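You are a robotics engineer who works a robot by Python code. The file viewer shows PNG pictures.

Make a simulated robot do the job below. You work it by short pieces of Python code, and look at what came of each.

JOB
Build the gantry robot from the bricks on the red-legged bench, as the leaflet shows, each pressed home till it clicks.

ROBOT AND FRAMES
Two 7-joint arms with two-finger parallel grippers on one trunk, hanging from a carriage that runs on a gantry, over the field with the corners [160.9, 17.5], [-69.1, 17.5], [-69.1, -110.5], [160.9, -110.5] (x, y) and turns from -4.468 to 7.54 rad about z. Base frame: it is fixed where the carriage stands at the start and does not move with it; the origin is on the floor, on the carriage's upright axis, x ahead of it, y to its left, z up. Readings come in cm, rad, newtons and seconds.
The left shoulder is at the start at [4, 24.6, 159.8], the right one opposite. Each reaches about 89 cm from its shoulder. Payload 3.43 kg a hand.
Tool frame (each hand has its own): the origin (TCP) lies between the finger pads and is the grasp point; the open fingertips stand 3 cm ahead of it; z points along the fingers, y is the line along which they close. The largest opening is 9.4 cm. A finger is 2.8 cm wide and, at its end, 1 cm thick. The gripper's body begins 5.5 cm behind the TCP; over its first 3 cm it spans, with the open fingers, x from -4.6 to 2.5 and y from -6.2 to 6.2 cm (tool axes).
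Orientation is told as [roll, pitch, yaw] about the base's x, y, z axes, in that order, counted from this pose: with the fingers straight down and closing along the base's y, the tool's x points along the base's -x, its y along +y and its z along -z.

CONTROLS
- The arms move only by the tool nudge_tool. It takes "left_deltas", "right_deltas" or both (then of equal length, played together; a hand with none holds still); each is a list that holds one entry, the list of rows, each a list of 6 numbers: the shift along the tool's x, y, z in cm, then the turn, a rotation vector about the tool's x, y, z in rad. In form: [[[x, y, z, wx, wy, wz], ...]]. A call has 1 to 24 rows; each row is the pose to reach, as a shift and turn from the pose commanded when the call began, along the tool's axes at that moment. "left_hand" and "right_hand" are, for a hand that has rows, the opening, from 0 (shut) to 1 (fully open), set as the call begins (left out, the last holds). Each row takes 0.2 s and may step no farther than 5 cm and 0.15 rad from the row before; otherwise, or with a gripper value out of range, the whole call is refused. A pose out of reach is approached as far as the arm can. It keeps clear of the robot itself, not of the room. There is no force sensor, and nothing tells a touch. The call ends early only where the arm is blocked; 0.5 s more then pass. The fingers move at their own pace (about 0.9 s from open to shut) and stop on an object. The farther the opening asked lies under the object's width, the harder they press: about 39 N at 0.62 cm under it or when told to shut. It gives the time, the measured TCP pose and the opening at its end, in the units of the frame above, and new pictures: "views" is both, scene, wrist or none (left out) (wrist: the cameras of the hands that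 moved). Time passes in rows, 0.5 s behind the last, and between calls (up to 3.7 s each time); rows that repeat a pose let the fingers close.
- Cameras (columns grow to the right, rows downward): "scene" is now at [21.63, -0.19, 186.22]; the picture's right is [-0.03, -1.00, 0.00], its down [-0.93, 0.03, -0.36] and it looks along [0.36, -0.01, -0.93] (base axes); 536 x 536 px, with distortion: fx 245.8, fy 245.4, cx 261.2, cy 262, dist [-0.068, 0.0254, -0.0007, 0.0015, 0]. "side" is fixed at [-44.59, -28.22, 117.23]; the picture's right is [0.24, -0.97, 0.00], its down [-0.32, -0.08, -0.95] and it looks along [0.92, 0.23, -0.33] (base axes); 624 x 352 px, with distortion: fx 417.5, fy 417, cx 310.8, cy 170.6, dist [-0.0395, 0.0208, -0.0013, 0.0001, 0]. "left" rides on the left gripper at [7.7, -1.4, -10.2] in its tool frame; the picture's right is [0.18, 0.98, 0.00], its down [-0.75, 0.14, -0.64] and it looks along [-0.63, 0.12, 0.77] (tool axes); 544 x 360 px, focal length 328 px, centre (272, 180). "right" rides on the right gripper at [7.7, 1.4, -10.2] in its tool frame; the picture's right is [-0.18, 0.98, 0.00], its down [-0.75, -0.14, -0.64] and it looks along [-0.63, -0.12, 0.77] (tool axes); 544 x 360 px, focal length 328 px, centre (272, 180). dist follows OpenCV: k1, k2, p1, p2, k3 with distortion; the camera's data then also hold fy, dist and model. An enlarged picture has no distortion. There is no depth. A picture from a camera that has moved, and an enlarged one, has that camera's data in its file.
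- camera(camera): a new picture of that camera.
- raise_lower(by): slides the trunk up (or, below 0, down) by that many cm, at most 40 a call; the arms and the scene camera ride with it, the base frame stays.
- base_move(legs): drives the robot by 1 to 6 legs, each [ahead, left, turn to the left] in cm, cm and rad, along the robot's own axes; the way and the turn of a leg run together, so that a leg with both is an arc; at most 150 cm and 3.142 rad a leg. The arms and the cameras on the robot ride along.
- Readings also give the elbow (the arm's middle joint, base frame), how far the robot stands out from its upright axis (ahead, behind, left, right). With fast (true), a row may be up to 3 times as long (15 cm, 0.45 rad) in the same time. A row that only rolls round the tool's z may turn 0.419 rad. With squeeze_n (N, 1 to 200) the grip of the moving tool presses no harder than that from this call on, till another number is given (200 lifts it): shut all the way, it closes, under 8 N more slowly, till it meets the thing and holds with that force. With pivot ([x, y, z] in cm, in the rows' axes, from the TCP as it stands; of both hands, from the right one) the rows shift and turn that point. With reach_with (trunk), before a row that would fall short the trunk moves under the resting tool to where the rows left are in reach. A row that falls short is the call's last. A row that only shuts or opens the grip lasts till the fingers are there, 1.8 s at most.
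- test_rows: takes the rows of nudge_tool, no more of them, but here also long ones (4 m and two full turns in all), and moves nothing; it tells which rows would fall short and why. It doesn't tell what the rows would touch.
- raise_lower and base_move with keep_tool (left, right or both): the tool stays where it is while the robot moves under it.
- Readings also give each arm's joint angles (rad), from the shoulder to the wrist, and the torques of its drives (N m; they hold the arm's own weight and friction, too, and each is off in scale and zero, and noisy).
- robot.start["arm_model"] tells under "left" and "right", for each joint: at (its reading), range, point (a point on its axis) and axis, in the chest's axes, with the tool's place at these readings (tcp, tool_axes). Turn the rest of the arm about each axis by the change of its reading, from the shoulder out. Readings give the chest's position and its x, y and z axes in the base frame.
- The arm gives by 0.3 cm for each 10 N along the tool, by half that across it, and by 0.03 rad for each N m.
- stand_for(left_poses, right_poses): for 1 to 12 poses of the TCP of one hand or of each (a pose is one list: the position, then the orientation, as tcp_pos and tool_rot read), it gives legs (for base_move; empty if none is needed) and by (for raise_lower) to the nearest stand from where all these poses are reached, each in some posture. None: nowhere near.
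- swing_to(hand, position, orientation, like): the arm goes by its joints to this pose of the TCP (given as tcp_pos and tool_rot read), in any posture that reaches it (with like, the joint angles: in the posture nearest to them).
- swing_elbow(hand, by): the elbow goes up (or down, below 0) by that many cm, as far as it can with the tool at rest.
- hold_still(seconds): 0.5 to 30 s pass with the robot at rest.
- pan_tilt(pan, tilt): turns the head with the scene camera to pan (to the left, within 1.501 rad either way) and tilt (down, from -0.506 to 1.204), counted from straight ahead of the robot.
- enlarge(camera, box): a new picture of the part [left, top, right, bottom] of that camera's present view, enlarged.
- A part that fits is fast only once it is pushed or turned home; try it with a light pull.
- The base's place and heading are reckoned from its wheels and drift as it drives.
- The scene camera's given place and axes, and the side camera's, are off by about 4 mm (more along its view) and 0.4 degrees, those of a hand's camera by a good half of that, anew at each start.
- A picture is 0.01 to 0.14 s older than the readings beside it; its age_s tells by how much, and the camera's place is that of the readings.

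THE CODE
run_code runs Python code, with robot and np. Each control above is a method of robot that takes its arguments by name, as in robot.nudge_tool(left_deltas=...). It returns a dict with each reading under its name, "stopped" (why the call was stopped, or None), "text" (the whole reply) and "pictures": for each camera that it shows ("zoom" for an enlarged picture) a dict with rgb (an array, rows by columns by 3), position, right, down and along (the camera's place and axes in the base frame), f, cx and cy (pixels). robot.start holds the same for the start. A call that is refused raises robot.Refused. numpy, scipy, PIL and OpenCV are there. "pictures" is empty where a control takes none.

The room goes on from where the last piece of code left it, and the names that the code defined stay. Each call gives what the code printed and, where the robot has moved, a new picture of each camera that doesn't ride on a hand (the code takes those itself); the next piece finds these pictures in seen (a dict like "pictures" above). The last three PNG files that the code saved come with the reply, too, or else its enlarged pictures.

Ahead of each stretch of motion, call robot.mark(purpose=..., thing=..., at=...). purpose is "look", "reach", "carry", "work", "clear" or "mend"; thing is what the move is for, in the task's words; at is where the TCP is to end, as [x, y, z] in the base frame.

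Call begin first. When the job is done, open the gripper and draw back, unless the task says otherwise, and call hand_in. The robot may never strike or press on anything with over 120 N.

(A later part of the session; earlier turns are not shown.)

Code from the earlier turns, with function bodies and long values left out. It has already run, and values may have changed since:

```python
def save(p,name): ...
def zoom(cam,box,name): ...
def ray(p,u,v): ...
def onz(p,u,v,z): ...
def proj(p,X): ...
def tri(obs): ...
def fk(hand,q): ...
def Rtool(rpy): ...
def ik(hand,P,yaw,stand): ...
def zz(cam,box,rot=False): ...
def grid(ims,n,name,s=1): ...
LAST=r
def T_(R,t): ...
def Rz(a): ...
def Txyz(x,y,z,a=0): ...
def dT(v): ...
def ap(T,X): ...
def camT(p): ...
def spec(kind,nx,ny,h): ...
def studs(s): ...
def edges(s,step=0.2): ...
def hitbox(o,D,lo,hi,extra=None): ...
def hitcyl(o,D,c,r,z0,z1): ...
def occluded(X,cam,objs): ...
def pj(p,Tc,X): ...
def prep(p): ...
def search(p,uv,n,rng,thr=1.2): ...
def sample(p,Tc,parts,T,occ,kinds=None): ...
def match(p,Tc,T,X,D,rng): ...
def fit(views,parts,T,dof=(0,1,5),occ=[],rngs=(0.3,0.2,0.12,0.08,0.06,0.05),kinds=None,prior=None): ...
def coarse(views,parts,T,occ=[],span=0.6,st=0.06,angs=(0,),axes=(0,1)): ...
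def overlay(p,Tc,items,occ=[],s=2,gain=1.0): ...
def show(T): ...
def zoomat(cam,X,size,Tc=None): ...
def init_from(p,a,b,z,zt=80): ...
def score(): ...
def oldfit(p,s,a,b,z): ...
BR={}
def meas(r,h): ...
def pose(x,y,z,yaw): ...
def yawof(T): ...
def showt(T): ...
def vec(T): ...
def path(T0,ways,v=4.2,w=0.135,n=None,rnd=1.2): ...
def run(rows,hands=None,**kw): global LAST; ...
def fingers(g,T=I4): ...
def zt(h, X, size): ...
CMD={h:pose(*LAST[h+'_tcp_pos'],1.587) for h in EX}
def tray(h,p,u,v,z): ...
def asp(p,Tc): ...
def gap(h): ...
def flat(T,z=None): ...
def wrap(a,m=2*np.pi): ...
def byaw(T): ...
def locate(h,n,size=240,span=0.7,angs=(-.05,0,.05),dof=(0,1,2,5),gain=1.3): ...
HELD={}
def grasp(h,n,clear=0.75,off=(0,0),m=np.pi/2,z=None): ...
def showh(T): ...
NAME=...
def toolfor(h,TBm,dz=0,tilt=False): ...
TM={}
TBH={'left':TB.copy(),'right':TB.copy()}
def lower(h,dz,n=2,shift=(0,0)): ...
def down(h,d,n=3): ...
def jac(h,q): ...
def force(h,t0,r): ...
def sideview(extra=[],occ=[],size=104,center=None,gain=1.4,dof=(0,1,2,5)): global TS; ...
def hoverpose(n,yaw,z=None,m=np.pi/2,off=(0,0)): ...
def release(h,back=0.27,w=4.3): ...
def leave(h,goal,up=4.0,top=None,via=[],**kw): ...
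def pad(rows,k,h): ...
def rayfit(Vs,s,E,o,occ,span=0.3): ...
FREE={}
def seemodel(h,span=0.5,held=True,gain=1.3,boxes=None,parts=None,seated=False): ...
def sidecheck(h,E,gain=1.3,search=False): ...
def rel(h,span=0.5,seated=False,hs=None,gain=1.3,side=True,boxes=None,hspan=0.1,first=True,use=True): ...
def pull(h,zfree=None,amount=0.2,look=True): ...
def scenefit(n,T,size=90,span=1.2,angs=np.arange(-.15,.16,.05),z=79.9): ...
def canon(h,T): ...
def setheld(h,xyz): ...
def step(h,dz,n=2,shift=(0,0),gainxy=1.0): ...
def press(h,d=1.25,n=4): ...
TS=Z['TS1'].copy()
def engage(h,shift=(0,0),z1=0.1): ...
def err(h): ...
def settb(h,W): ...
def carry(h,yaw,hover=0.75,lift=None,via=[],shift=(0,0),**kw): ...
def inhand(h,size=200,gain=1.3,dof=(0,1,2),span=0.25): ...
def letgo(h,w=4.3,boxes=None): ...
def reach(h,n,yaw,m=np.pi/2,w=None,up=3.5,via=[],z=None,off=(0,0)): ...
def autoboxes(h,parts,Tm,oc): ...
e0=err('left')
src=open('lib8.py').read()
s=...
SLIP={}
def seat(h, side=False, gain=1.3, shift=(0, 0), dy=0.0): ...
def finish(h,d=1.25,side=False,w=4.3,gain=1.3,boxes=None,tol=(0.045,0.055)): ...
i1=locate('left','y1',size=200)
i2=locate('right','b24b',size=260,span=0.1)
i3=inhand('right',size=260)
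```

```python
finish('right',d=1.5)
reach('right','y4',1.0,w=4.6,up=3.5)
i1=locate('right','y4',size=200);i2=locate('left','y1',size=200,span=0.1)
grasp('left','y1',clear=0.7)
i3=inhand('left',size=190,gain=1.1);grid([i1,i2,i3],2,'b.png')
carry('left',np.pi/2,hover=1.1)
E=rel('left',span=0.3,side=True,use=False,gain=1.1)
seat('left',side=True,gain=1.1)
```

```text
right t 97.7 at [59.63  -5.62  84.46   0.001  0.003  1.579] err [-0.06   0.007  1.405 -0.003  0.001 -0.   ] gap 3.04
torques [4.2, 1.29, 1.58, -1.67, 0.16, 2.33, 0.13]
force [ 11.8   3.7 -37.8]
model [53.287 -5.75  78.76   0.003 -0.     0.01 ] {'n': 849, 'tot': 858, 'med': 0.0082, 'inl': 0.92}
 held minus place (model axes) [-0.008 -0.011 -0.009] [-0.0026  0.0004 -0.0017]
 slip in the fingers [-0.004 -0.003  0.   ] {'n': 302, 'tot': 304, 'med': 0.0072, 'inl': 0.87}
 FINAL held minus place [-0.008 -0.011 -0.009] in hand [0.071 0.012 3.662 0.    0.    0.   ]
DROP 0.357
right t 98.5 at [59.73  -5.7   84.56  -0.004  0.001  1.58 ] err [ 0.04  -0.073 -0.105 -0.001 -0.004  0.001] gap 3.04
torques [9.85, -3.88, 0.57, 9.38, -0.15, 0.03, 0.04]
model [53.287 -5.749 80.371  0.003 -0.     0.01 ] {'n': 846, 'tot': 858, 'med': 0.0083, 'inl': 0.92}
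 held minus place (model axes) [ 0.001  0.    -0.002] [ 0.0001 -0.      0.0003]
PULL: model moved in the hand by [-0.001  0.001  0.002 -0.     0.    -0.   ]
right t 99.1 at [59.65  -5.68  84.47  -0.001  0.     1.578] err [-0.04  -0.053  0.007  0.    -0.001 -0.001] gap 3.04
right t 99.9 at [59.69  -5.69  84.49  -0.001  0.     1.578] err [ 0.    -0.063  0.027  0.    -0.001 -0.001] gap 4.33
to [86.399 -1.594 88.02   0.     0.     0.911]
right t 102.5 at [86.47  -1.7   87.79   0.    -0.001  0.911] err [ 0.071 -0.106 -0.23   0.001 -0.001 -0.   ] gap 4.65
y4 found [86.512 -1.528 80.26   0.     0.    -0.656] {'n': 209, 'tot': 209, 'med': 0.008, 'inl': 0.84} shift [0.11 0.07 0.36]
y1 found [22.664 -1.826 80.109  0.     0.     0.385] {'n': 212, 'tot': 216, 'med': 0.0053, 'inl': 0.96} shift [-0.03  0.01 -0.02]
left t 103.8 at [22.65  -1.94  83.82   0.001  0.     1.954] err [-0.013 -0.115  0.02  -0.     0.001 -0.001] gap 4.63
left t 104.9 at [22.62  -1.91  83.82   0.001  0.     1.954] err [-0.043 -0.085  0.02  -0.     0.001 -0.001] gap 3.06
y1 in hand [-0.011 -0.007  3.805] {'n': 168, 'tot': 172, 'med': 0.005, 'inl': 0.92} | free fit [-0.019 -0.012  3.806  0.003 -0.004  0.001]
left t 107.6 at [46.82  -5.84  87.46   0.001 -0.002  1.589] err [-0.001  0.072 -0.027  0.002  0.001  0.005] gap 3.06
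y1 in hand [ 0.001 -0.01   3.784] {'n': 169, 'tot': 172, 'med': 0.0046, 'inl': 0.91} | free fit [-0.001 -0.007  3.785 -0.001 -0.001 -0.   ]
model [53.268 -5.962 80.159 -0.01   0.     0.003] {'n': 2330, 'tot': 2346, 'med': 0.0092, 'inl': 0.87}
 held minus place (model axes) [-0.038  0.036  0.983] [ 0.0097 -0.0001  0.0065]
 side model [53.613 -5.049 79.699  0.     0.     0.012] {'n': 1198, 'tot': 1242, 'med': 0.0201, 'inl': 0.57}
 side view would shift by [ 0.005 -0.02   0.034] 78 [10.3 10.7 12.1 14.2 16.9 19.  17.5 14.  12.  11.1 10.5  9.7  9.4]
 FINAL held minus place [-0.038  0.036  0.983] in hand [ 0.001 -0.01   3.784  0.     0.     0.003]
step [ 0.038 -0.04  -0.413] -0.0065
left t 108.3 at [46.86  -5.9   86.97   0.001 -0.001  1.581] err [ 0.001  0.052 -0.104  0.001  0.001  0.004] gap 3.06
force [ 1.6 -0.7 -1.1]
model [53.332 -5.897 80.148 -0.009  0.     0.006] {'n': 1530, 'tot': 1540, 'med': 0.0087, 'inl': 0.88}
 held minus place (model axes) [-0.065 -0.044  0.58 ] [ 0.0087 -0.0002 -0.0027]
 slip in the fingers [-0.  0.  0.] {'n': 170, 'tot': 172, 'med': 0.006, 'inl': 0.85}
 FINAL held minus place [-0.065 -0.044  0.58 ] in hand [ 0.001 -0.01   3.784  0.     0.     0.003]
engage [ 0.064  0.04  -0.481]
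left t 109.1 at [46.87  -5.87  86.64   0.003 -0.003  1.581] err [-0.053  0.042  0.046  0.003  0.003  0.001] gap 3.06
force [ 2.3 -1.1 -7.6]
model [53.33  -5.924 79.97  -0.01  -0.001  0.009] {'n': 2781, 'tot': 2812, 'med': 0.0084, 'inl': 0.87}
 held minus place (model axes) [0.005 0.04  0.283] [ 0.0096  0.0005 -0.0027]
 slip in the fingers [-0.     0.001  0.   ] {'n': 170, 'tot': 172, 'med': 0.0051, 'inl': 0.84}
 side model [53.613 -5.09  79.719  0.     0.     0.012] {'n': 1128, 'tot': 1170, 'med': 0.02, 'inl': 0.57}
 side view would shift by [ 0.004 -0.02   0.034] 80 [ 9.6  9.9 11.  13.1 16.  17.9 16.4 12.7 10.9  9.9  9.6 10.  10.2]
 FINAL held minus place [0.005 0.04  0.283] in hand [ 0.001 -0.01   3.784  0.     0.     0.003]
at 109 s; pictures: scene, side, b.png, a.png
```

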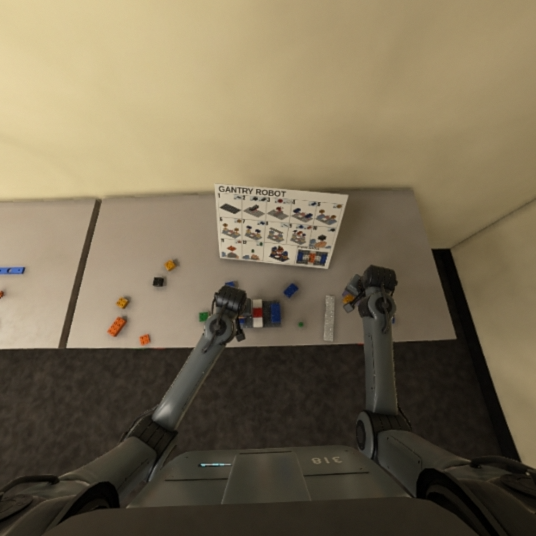

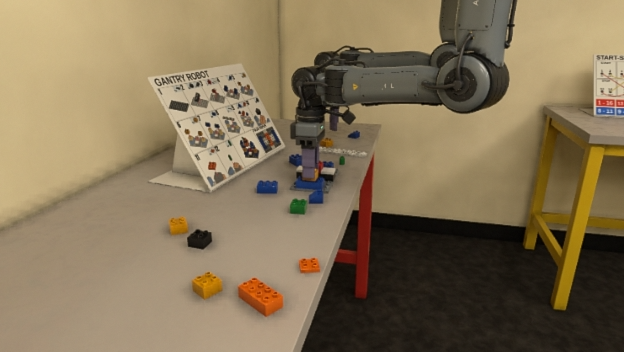

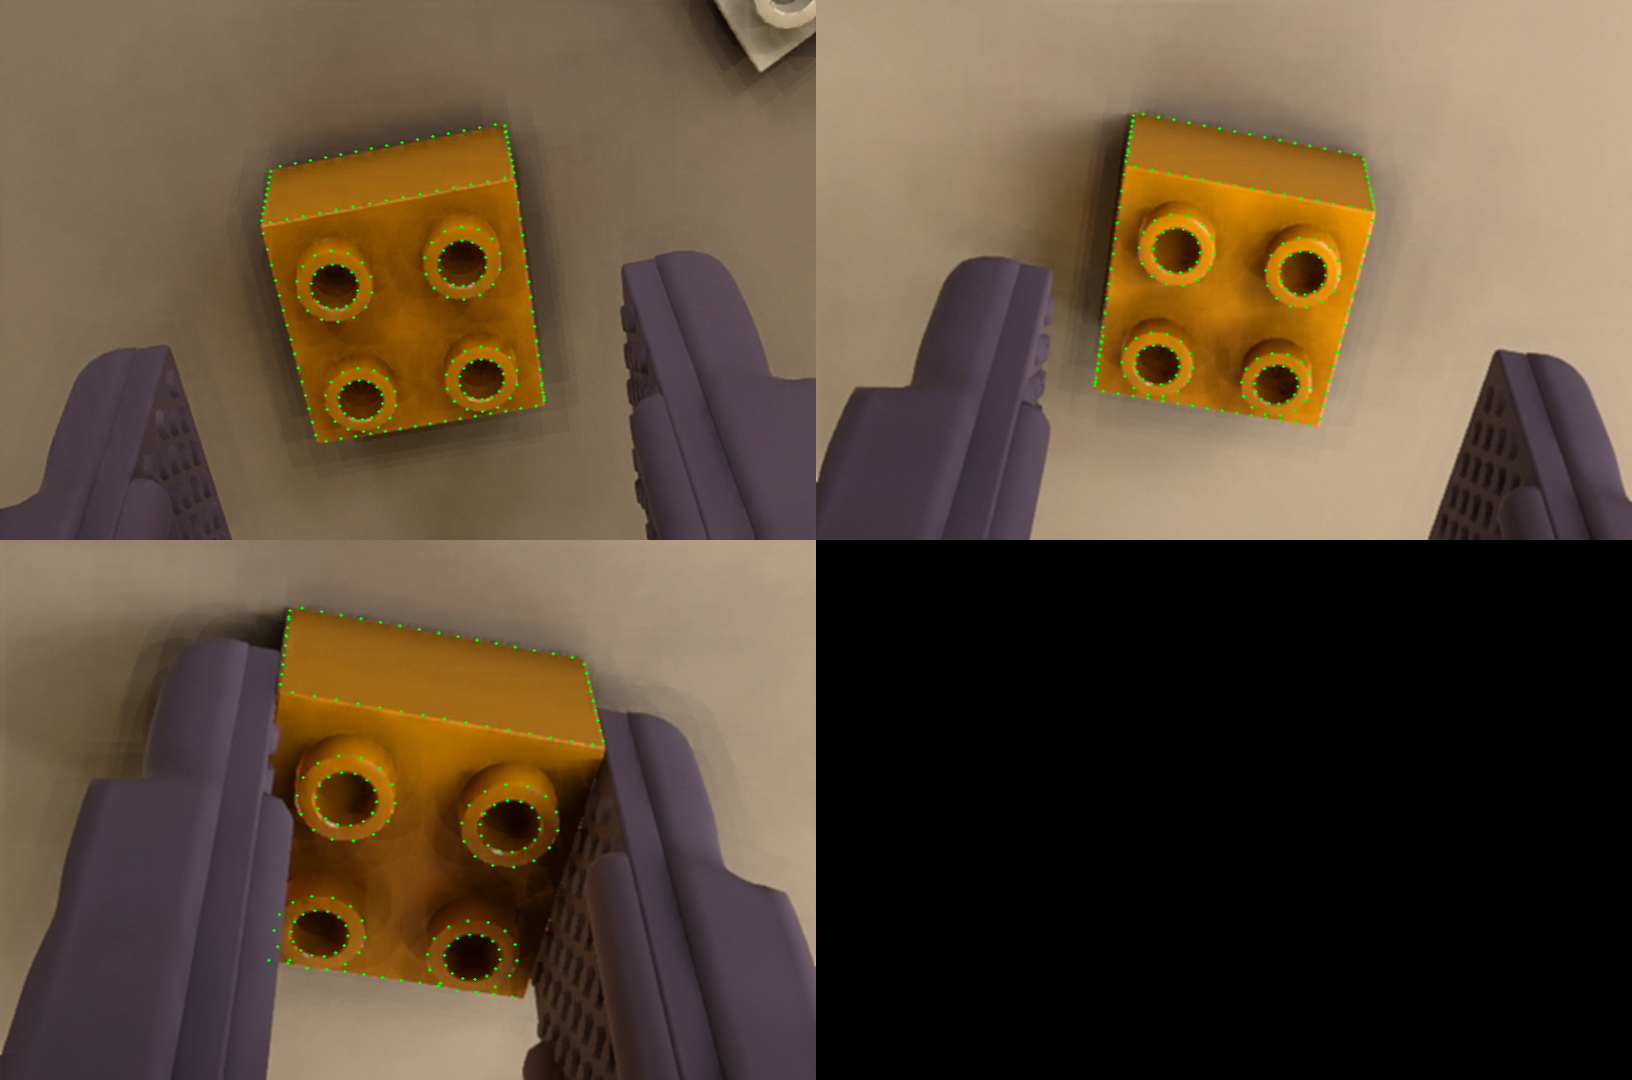

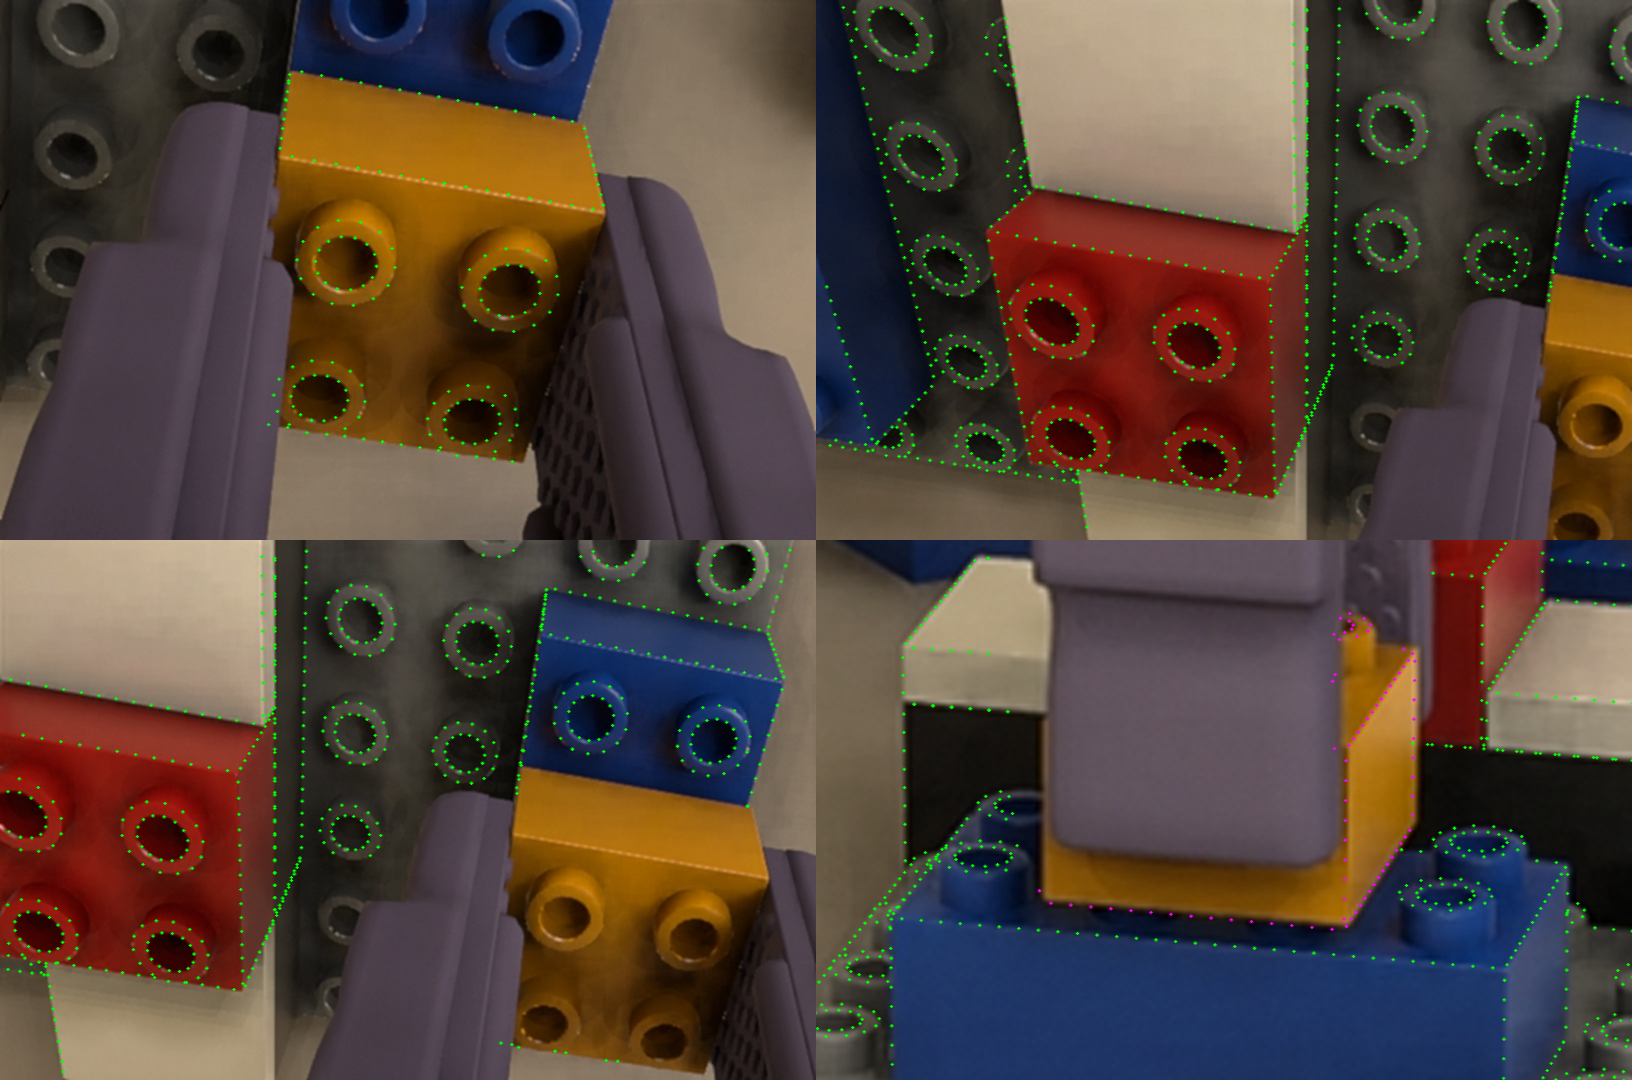

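```python
finish('left',d=1.2,gain=1.1)
BR['y2'][:3,3]+=[0.25,0.15,0]
reach('left','y2',2.1,w=4.6,up=3.2)
i1=locate('left','y2',size=200,gain=1.1);i2=locate('right','y4',size=200,span=0.1)
grasp('right','y4',clear=0.75)
i3=inhand('right',size=190,gain=1.1);grid([i1,i2,i3],2,'b.png')
carry('right',np.pi/2,hover=1.1)
E=rel('right',span=0.3,side=False,gain=1.1)
seat('right',side=True,gain=1.1)
```

```text
left t 110.1 at [46.93  -5.85  86.48   0.003 -0.001  1.579] err [ 0.007  0.062  1.086  0.001  0.003 -0.001] gap 3.06
torques [4.01, -1.42, 0.25, -0.75, -0.23, 2.09, -0.04]
force [  9.   -3.4 -31.2]
model [53.331 -5.918 79.077 -0.008 -0.001  0.009] {'n': 2729, 'tot': 2779, 'med': 0.009, 'inl': 0.86}
 held minus place (model axes) [ 0.004  0.042 -0.023] [ 0.0084  0.0007 -0.003 ]
 slip in the fingers [-0.001  0.002  0.   ] {'n': 155, 'tot': 157, 'med': 0.0065, 'inl': 0.82}
 FINAL held minus place [ 0.004  0.042 -0.023] in hand [ 0.001 -0.01   3.784  0.     0.     0.003]
DROP 0.306
left t 111.0 at [46.76  -6.01  86.57   0.005 -0.001  1.579] err [-0.163 -0.098 -0.094  0.001  0.005 -0.001] gap 3.06
torques [8.43, -4.71, -0.59, 8.5, -0.22, 0.1, 0.03]
model [53.331 -5.92  80.343 -0.009 -0.     0.009] {'n': 2730, 'tot': 2777, 'med': 0.009, 'inl': 0.85}
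 held minus place (model axes) [-0.001 -0.     0.001] [ 0.0003 -0.0005  0.0002]
PULL: model moved in the hand by [ 0.    -0.002 -0.005 -0.     0.001 -0.   ]
left t 111.3 at [46.95  -5.99  86.51   0.005 -0.001  1.579] err [ 0.027 -0.078  0.041  0.001  0.005 -0.001] gap 3.06
left t 112.1 at [46.92  -5.95  86.53  -0.001 -0.003  1.58 ] err [-0.003 -0.038  0.061  0.003 -0.001  0.   ] gap 4.31
to [19.478 13.577 88.02   0.     0.     2.237]
left t 115.1 at [19.37  13.62  88.01  -0.001  0.002  2.239] err [-0.108  0.043 -0.01  -0.001 -0.002  0.002] gap 4.64
y2 found [19.592 13.567 80.035  0.     0.    -0.934] {'n': 227, 'tot': 229, 'med': 0.0064, 'inl': 0.91} shift [ 0.11 -0.01  0.14]
y4 found [86.502 -1.562 80.253  0.     0.    -0.656] {'n': 209, 'tot': 209, 'med': 0.008, 'inl': 0.87} shift [-0.03 -0.06  0.07]
right t 116.4 at [86.65  -1.66  83.84   0.    -0.001  0.911] err [ 0.124 -0.12  -0.01   0.001 -0.001 -0.004] gap 4.65
right t 117.4 at [86.64  -1.68  83.8    0.    -0.001  0.911] err [ 0.114 -0.14  -0.05   0.001 -0.001 -0.004] gap 3.07
y4 in hand [-0.011 -0.001  3.843] {'n': 172, 'tot': 174, 'med': 0.0096, 'inl': 0.9} | free fit [-0.016  0.014  3.815 -0.006 -0.012  0.002]
right t 120.1 at [59.69  -6.06  87.78   0.001  0.001  1.58 ] err [-0.099 -0.275  0.108 -0.001  0.001  0.   ] gap 3.07
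y4 in hand [-0.007 -0.001  3.835] {'n': 172, 'tot': 174, 'med': 0.0086, 'inl': 0.93} | free fit [-0.006  0.022  3.812 -0.009 -0.009  0.001]
model [53.379 -5.755 80.082  0.002 -0.001  0.008] {'n': 990, 'tot': 1004, 'med': 0.0102, 'inl': 0.87}
 held minus place (model axes) [ 0.012 -0.069  1.192] [-0.0016  0.0006  0.0008]
 FINAL held minus place [ 0.012 -0.069  1.192] in hand [-0.007 -0.001  3.835  0.     0.     0.   ]
step [-0.013  0.07  -0.622] -0.0008
right t 120.8 at [59.74  -5.95  86.97   0.001  0.001  1.58 ] err [-0.037 -0.235 -0.081 -0.001  0.001  0.001] gap 3.07
force [ 0.5 -0.  -0.2]
model [53.355 -5.752 80.205  0.003 -0.     0.007] {'n': 965, 'tot': 979, 'med': 0.0093, 'inl': 0.88}
 held minus place (model axes) [0.022 0.006 0.45 ] [-0.003   0.0001  0.0007]
 slip in the fingers [-0.     0.001  0.   ] {'n': 173, 'tot': 174, 'med': 0.0089, 'inl': 0.91}
 FINAL held minus place [0.022 0.006 0.45 ] in hand [-0.007 -0.001  3.835  0.     0.     0.   ]
engage [-0.022 -0.005 -0.35 ]
right t 121.4 at [59.79  -5.84  86.71   0.001  0.001  1.58 ] err [ 0.035 -0.12   0.01  -0.001  0.001  0.002] gap 3.07
force [ 2.3  1.5 -6.3]
model [53.348 -5.791 80.016  0.002 -0.001  0.007] {'n': 1458, 'tot': 1482, 'med': 0.0089, 'inl': 0.88}
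 held minus place (model axes) [0.01  0.04  0.283] [-0.0023  0.001   0.0006]
 slip in the fingers [-0.001  0.     0.   ] {'n': 173, 'tot': 174, 'med': 0.0088, 'inl': 0.92}
 side model [53.614 -5.187 79.726  0.     0.     0.011] {'n': 1472, 'tot': 1527, 'med': 0.0211, 'inl': 0.55}
 side view would shift by [-0.005 -0.035  0.061] 64 [ 8.3  9.  10.3 12.  13.1 13.  12.  10.7  9.8  9.1  8.6  8.1  7.7]
 FINAL held minus place [0.01  0.04  0.283] in hand [-0.007 -0.001  3.835 -0.     0.    -0.   ]
at 121 s; pictures: scene, side, b.png, a.png
```

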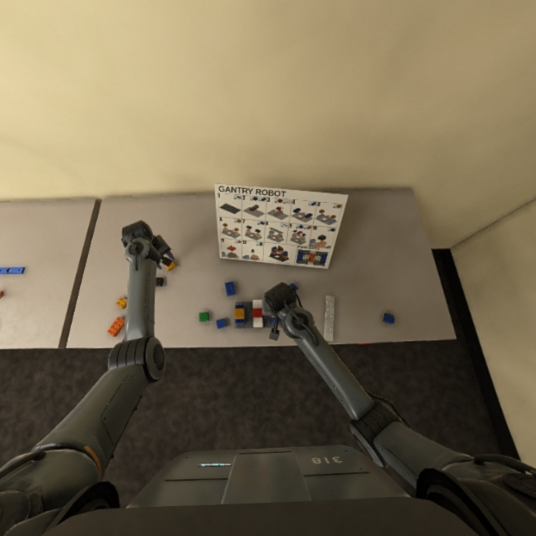

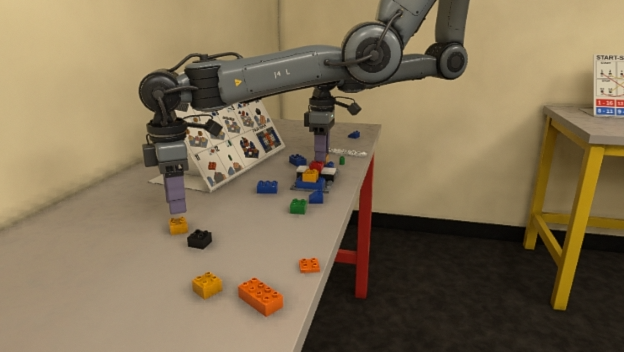

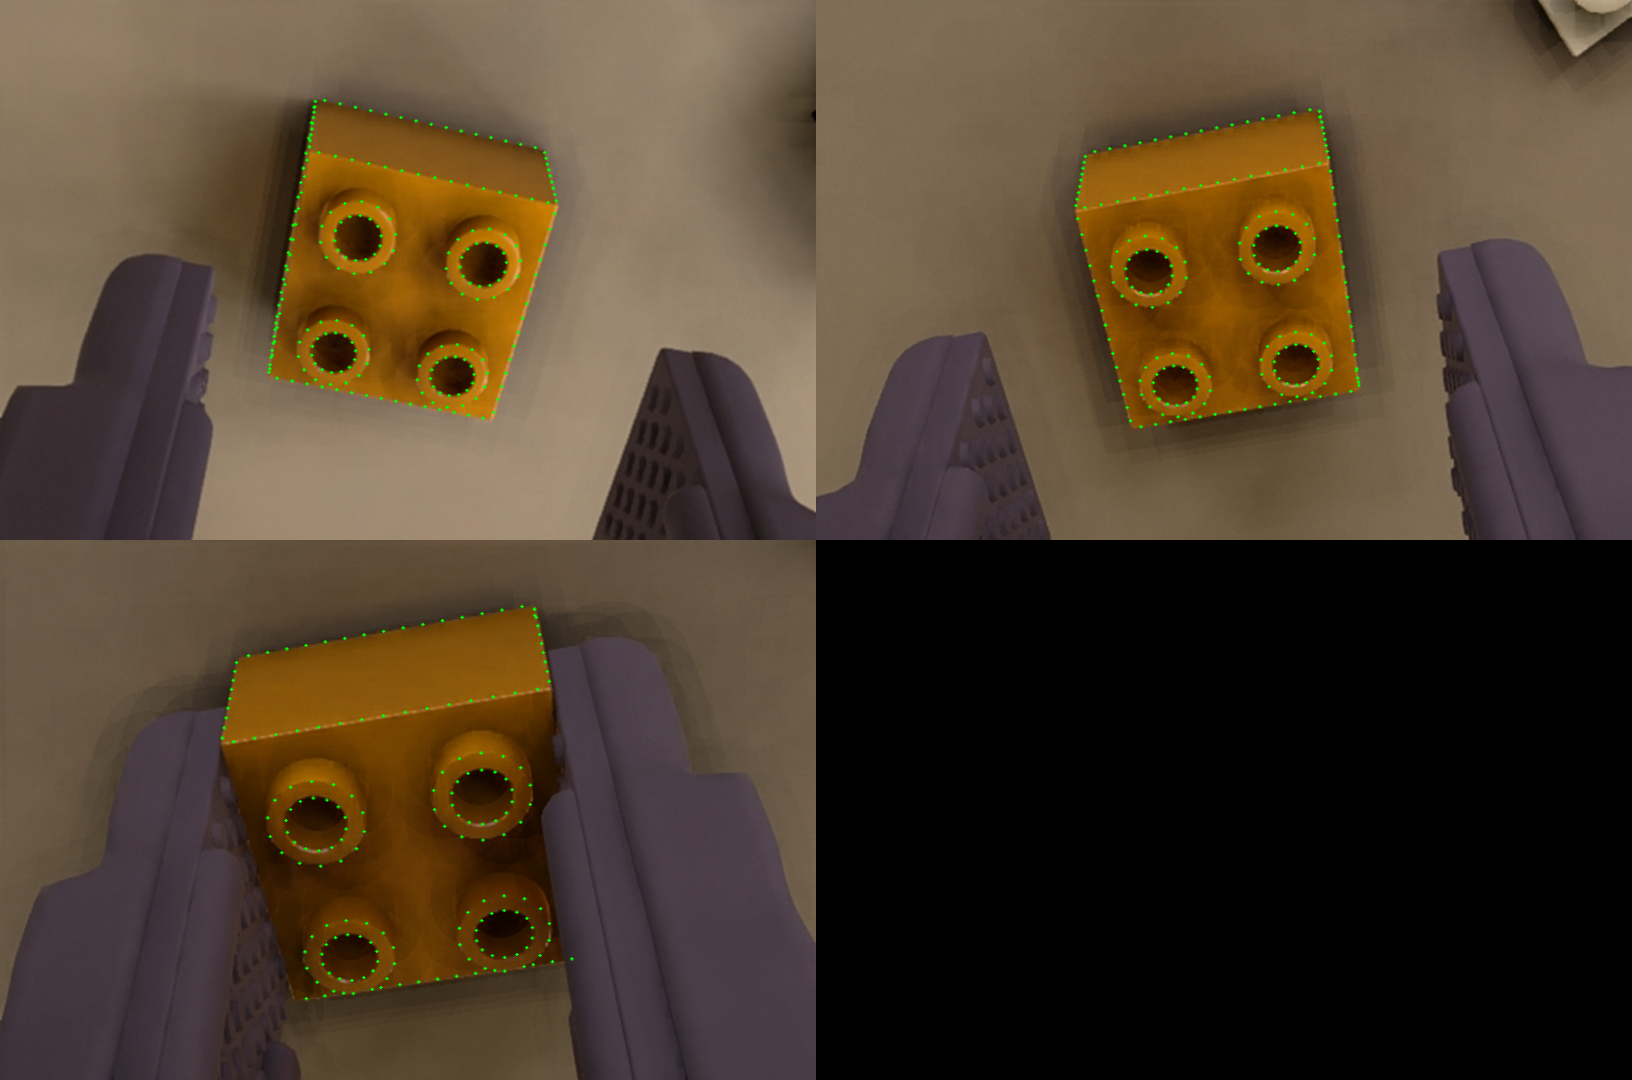

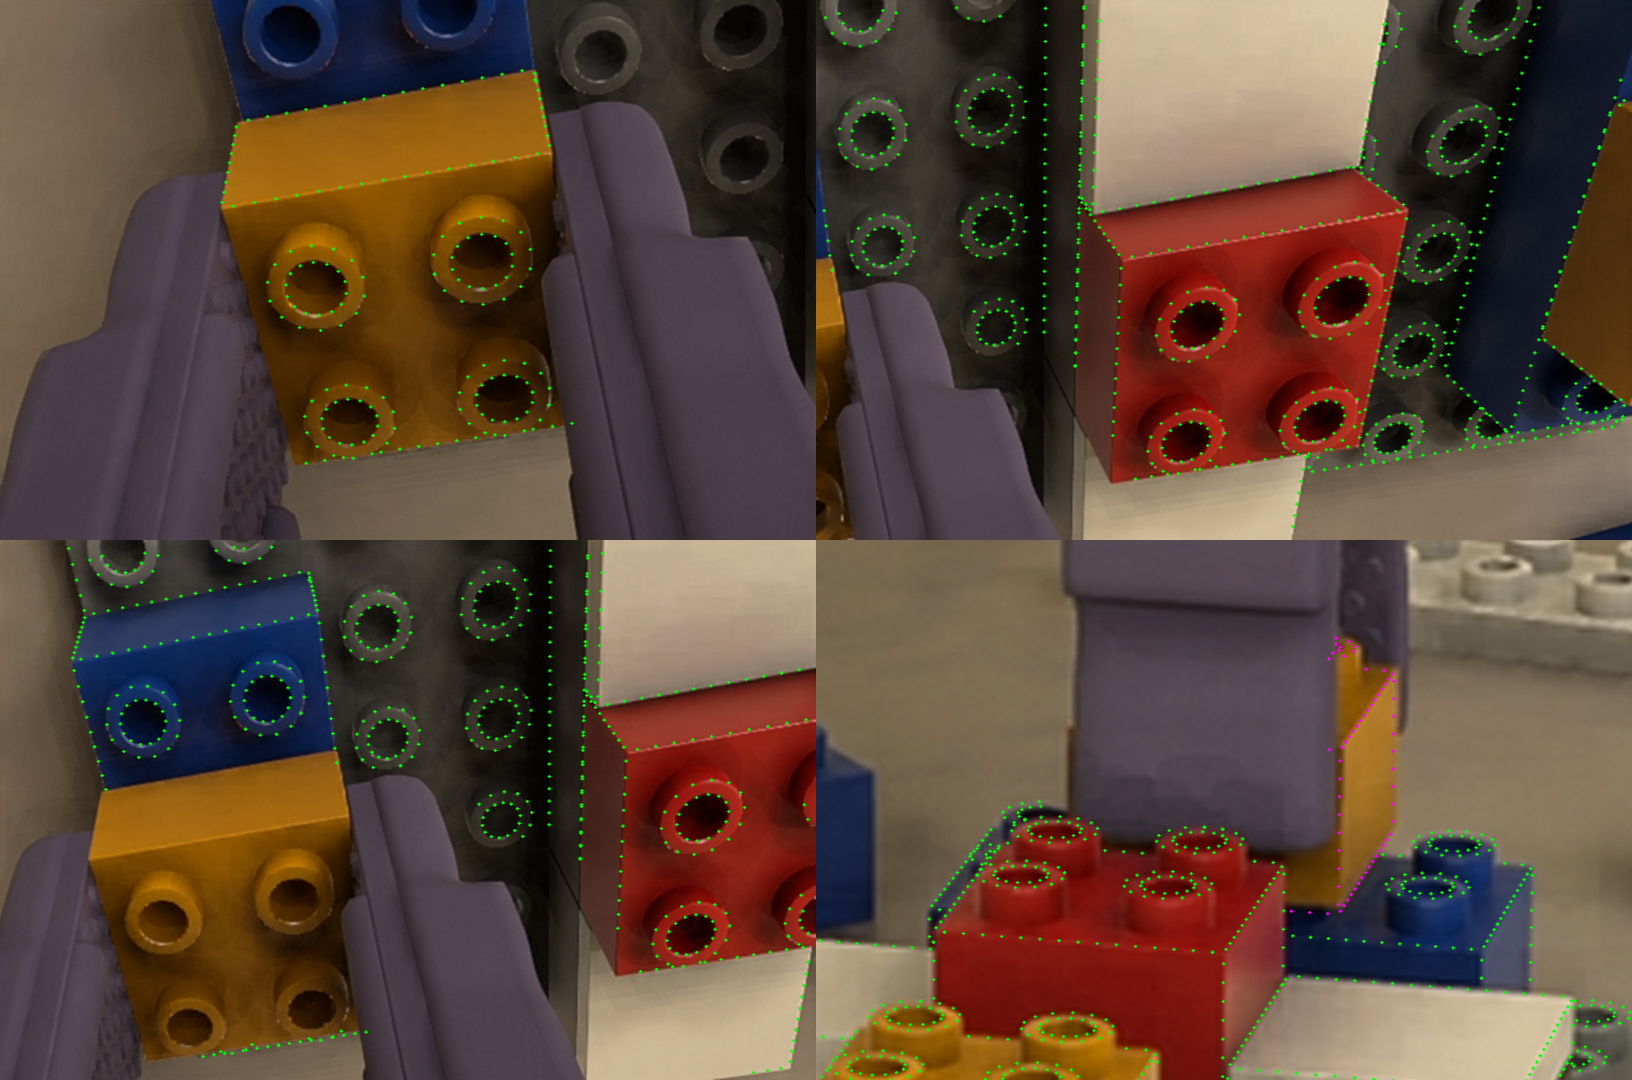

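```python
finish('right',d=1.25,gain=1.1)
g=pose(78,1.5,91,2.2)
robot.mark(purpose='clear',thing=NAME['y4'],at=[78,1.5,91])
run({'right':leave('right',g,up=3.2)},{'right':6.2/9.4})
TS=TS.copy();TS[:3,3]=[53.95,-5.1,79.6]
i2=locate('left','y2',size=200,span=0.1,gain=1.1)
grasp('left','y2',clear=0.7)
i3=inhand('left',size=190,gain=1.1);grid([i2,i3],2,'b.png')
carry('left',np.pi/2,hover=1.1)
E=rel('left',span=0.3,side=False,gain=1.1)
seat('left',side=True,gain=1.1)
```

```text
right t 122.4 at [59.74  -5.79  86.49  -0.001  0.001  1.58 ] err [-0.015 -0.07   1.04  -0.001 -0.001  0.002] gap 3.07
torques [3.85, 0.7, 2.41, 0.09, -0.02, 1.89, -0.11]
force [  8.7   2.  -31.5]
model [53.349 -5.794 79.11   0.002 -0.     0.006] {'n': 1176, 'tot': 1203, 'med': 0.0089, 'inl': 0.87}
 held minus place (model axes) [ 0.007  0.045 -0.056] [-0.0021  0.0002  0.001 ]
 slip in the fingers [0.003 0.001 0.   ] {'n': 157, 'tot': 159, 'med': 0.0096, 'inl': 0.84}
 FINAL held minus place [ 0.007  0.045 -0.056] in hand [-0.007 -0.001  3.835 -0.     0.    -0.   ]
DROP 0.339
right t 123.2 at [59.87  -5.68  86.64  -0.001  0.001  1.58 ] err [ 0.115  0.04  -0.105 -0.001 -0.001  0.002] gap 3.07
torques [9.02, -3.79, 0.35, 9.69, -0.15, 0.01, 0.04]
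model [53.354 -5.796 80.392  0.    -0.002  0.006] {'n': 1436, 'tot': 1464, 'med': 0.0092, 'inl': 0.88}
 held minus place (model axes) [-0.001  0.     0.001] [0.0018 0.0018 0.0004]
PULL: model moved in the hand by [ 0.005 -0.002 -0.013 -0.002 -0.002 -0.   ]
right t 123.7 at [59.76  -5.64  86.59  -0.001  0.001  1.58 ] err [ 0.005  0.08   0.032 -0.001 -0.001  0.002] gap 3.07
right t 124.5 at [59.77  -5.65  86.61  -0.001 -0.001  1.58 ] err [ 0.015  0.07   0.052  0.001 -0.001  0.002] gap 4.35
right t 126.3 at [77.99   1.49  91.07   0.002  0.003  2.204] err [-0.01  -0.01   0.07  -0.004 -0.     0.004] gap 6.22
y2 found [19.632 13.568 79.999  0.     0.    -0.933] {'n': 227, 'tot': 229, 'med': 0.0058, 'inl': 0.91} shift [ 0.03  0.01 -0.07]
left t 127.6 at [19.58  13.64  83.84  -0.002  0.002  2.211] err [-0.068  0.086  0.04  -0.    -0.003  0.002] gap 4.64
left t 128.3 at [19.6   13.62  83.83  -0.002  0.002  2.211] err [-0.048  0.066  0.03  -0.    -0.003  0.002] gap 3.03
y2 in hand [-0.027 -0.013  3.746] {'n': 166, 'tot': 172, 'med': 0.0054, 'inl': 0.91} | free fit [-0.053 -0.004  3.761 -0.003 -0.008  0.001]
left t 131.4 at [47.02  -5.92  89.61  -0.002  0.004  1.581] err [ 0.139  0.03   0.136 -0.004 -0.002  0.001] gap 3.03
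y2 in hand [-0.055 -0.007  3.778] {'n': 167, 'tot': 172, 'med': 0.0065, 'inl': 0.85} | free fit [-0.058  0.001  3.763 -0.005 -0.007  0.003]
model [53.323 -5.888 79.938 -0.005  0.006  0.006] {'n': 2815, 'tot': 2852, 'med': 0.0112, 'inl': 0.84}
 held minus place (model axes) [-0.07   0.002  1.24 ] [ 0.0052 -0.006  -0.0003]
 FINAL held minus place [-0.07   0.002  1.24 ] in hand [-0.055 -0.007  3.778  0.     0.     0.003]
step [ 0.066 -0.005 -0.67 ] 0.0003
left t 132.1 at [46.85  -5.92  88.64  -0.002  0.006  1.581] err [-0.097  0.035 -0.164 -0.006 -0.002  0.001] gap 3.03
force [-0.4  0.7  1.2]
model [53.386 -5.844 80.026 -0.004  0.005  0.006] {'n': 2708, 'tot': 2755, 'med': 0.011, 'inl': 0.84}
 held minus place (model axes) [-0.059 -0.033  0.485] [ 0.0036 -0.0054 -0.0003]
 slip in the fingers [-0.003  0.001  0.   ] {'n': 168, 'tot': 172, 'med': 0.0066, 'inl': 0.85}
 FINAL held minus place [-0.059 -0.033  0.485] in hand [-0.055 -0.007  3.778  0.     0.     0.003]
engage [ 0.057  0.032 -0.386]
left t 132.7 at [47.05  -5.91  88.45  -0.004  0.004  1.581] err [ 0.046  0.013  0.032 -0.004 -0.004  0.001] gap 3.03
force [ 4.4 -1.7 -9.7]
model [53.392 -5.88  79.8   -0.005  0.006  0.008] {'n': 2670, 'tot': 2729, 'med': 0.0109, 'inl': 0.83}
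 held minus place (model axes) [-0.01   0.038  0.322] [ 0.005  -0.0059 -0.0016]
 slip in the fingers [-0.003  0.001  0.   ] {'n': 169, 'tot': 172, 'med': 0.0061, 'inl': 0.85}
 side model [53.948 -4.957 79.602  0.     0.     0.01 ] {'n': 1308, 'tot': 1351, 'med': 0.0189, 'inl': 0.63}
 side view would shift by [ 0.014 -0.066  0.111] 75 [10.  11.6 13.8 16.3 16.4 13.5 10.5  9.2  8.9  8.6  8.2  8.8 10.6]
 FINAL held minus place [-0.01   0.038  0.322] in hand [-0.055 -0.007  3.778  0.    -0.     0.003]
at 133 s; pictures: scene, side, b.png, a.png
```

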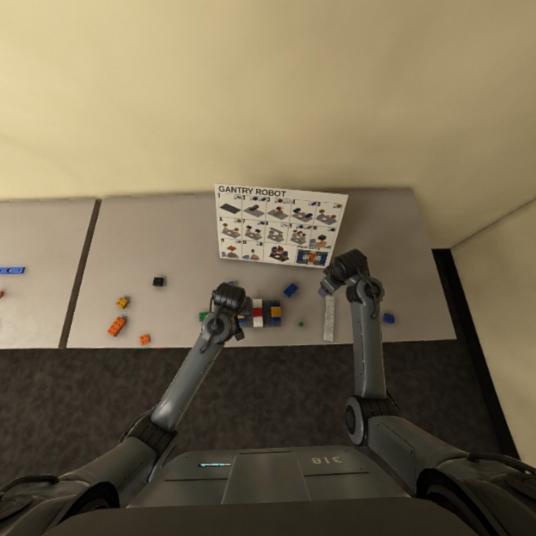

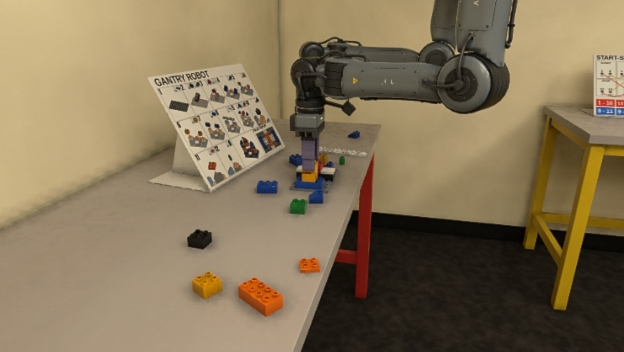

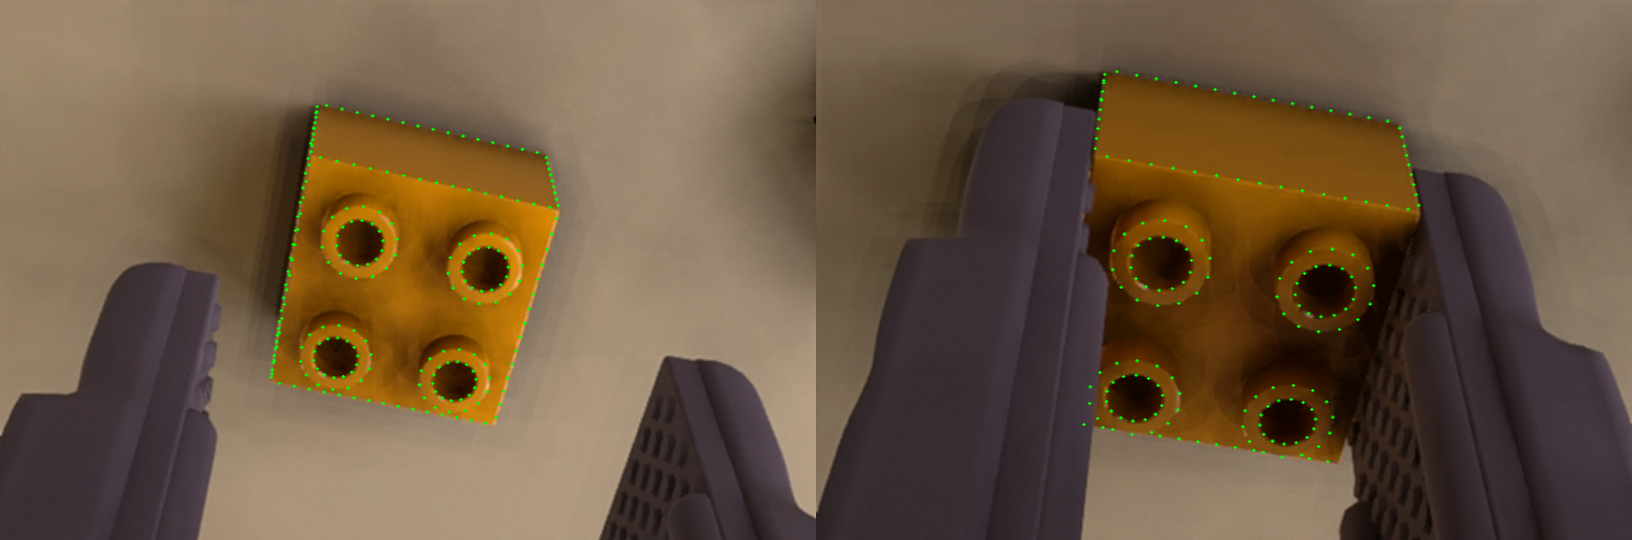

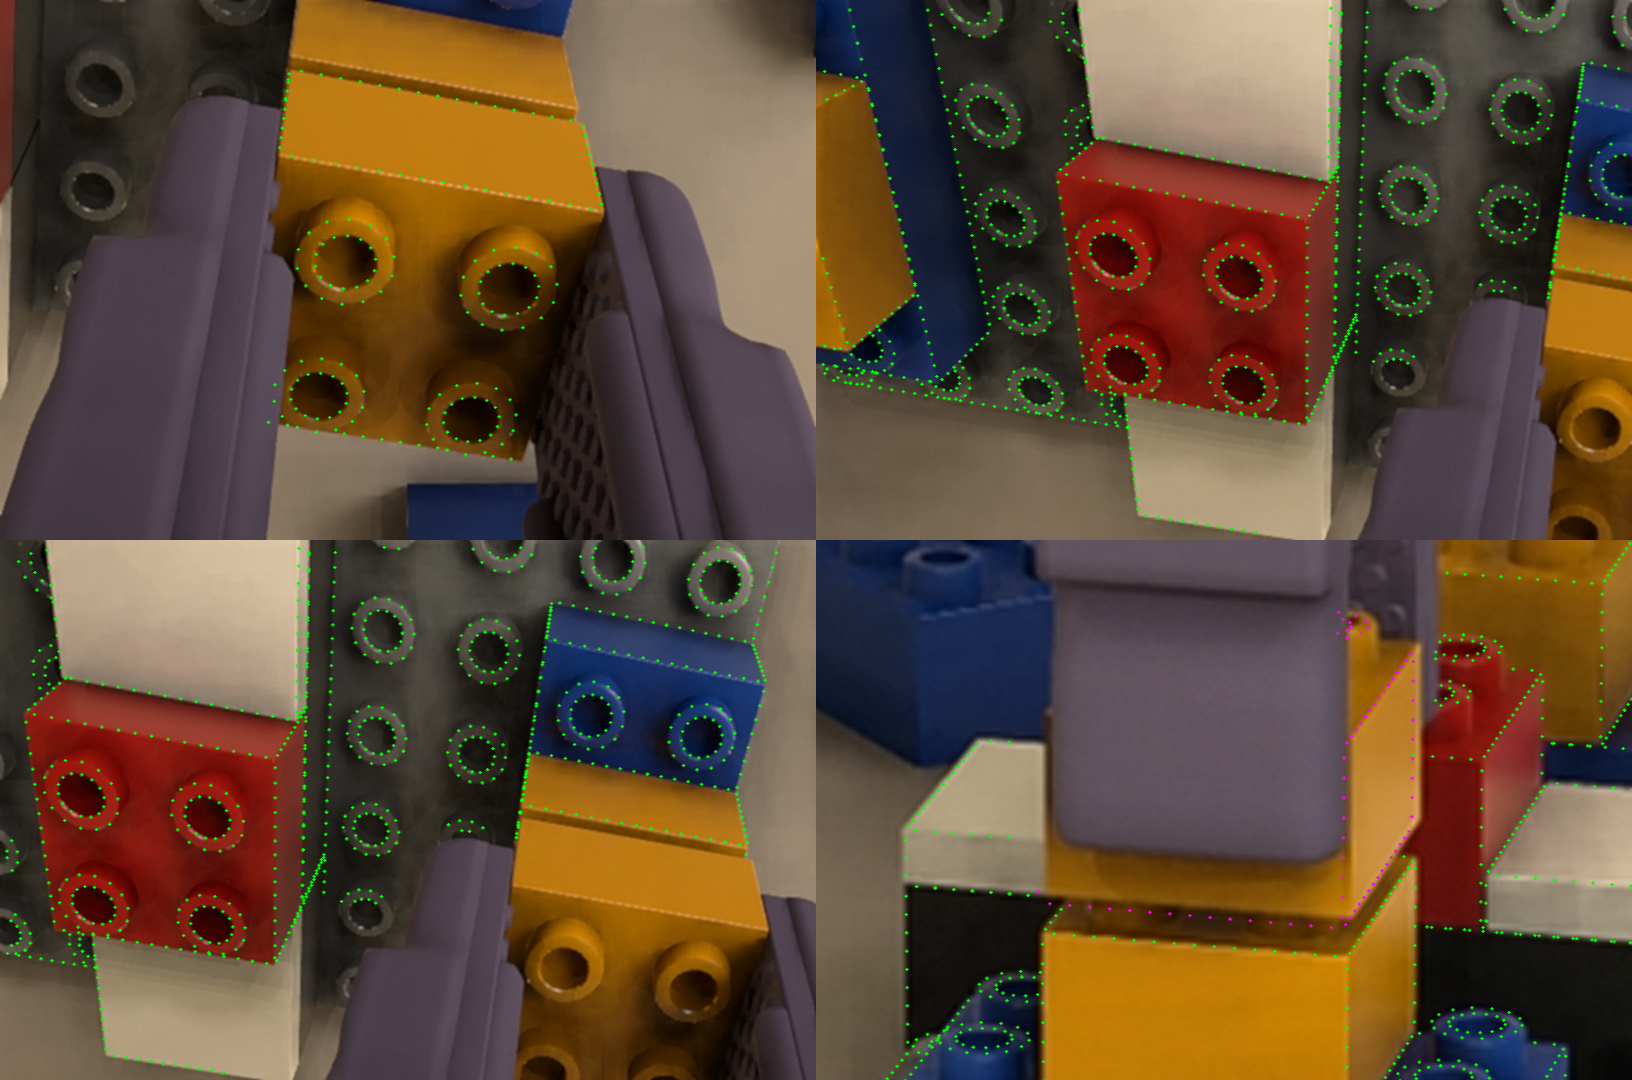

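```python
e0=err('left');press('left',0.75,n=3);rel('left',span=0.15,first=False,side=True,gain=1.1);print('DROP',e0[2]-err('left')[2])
```

```text
left t 133.6 at [47.    -5.74  88.2    0.     0.006  1.581] err [-0.004  0.183  0.532 -0.006 -0.     0.001] gap 3.03
torques [4.65, -2.28, -0.28, 2.66, -0.28, 1.2, -0.01]
force [  4.9  -2.  -19.2]
model [53.38  -5.903 79.432 -0.005  0.005  0.007] {'n': 2609, 'tot': 2639, 'med': 0.0108, 'inl': 0.82}
 held minus place (model axes) [ 0.01   0.056 -0.051] [ 0.0045 -0.0047 -0.0001]
 slip in the fingers [-0.  0.  0.] {'n': 153, 'tot': 157, 'med': 0.0072, 'inl': 0.83}
 side model [53.948 -4.9   79.595  0.     0.     0.011] {'n': 1272, 'tot': 1325, 'med': 0.0188, 'inl': 0.62}
 side view would shift by [ 0.008 -0.036  0.06 ] 60 [ 5.9  7.4  9.4 12.  13.  13.5 10.8  8.3  6.9  6.3  5.9  5.4  5.1]
 FINAL held minus place [ 0.01   0.056 -0.051] in hand [-0.055 -0.007  3.778 -0.    -0.     0.003]
DROP 0.3731743240665182
at 134 s; pictures: scene, side, a.png
```

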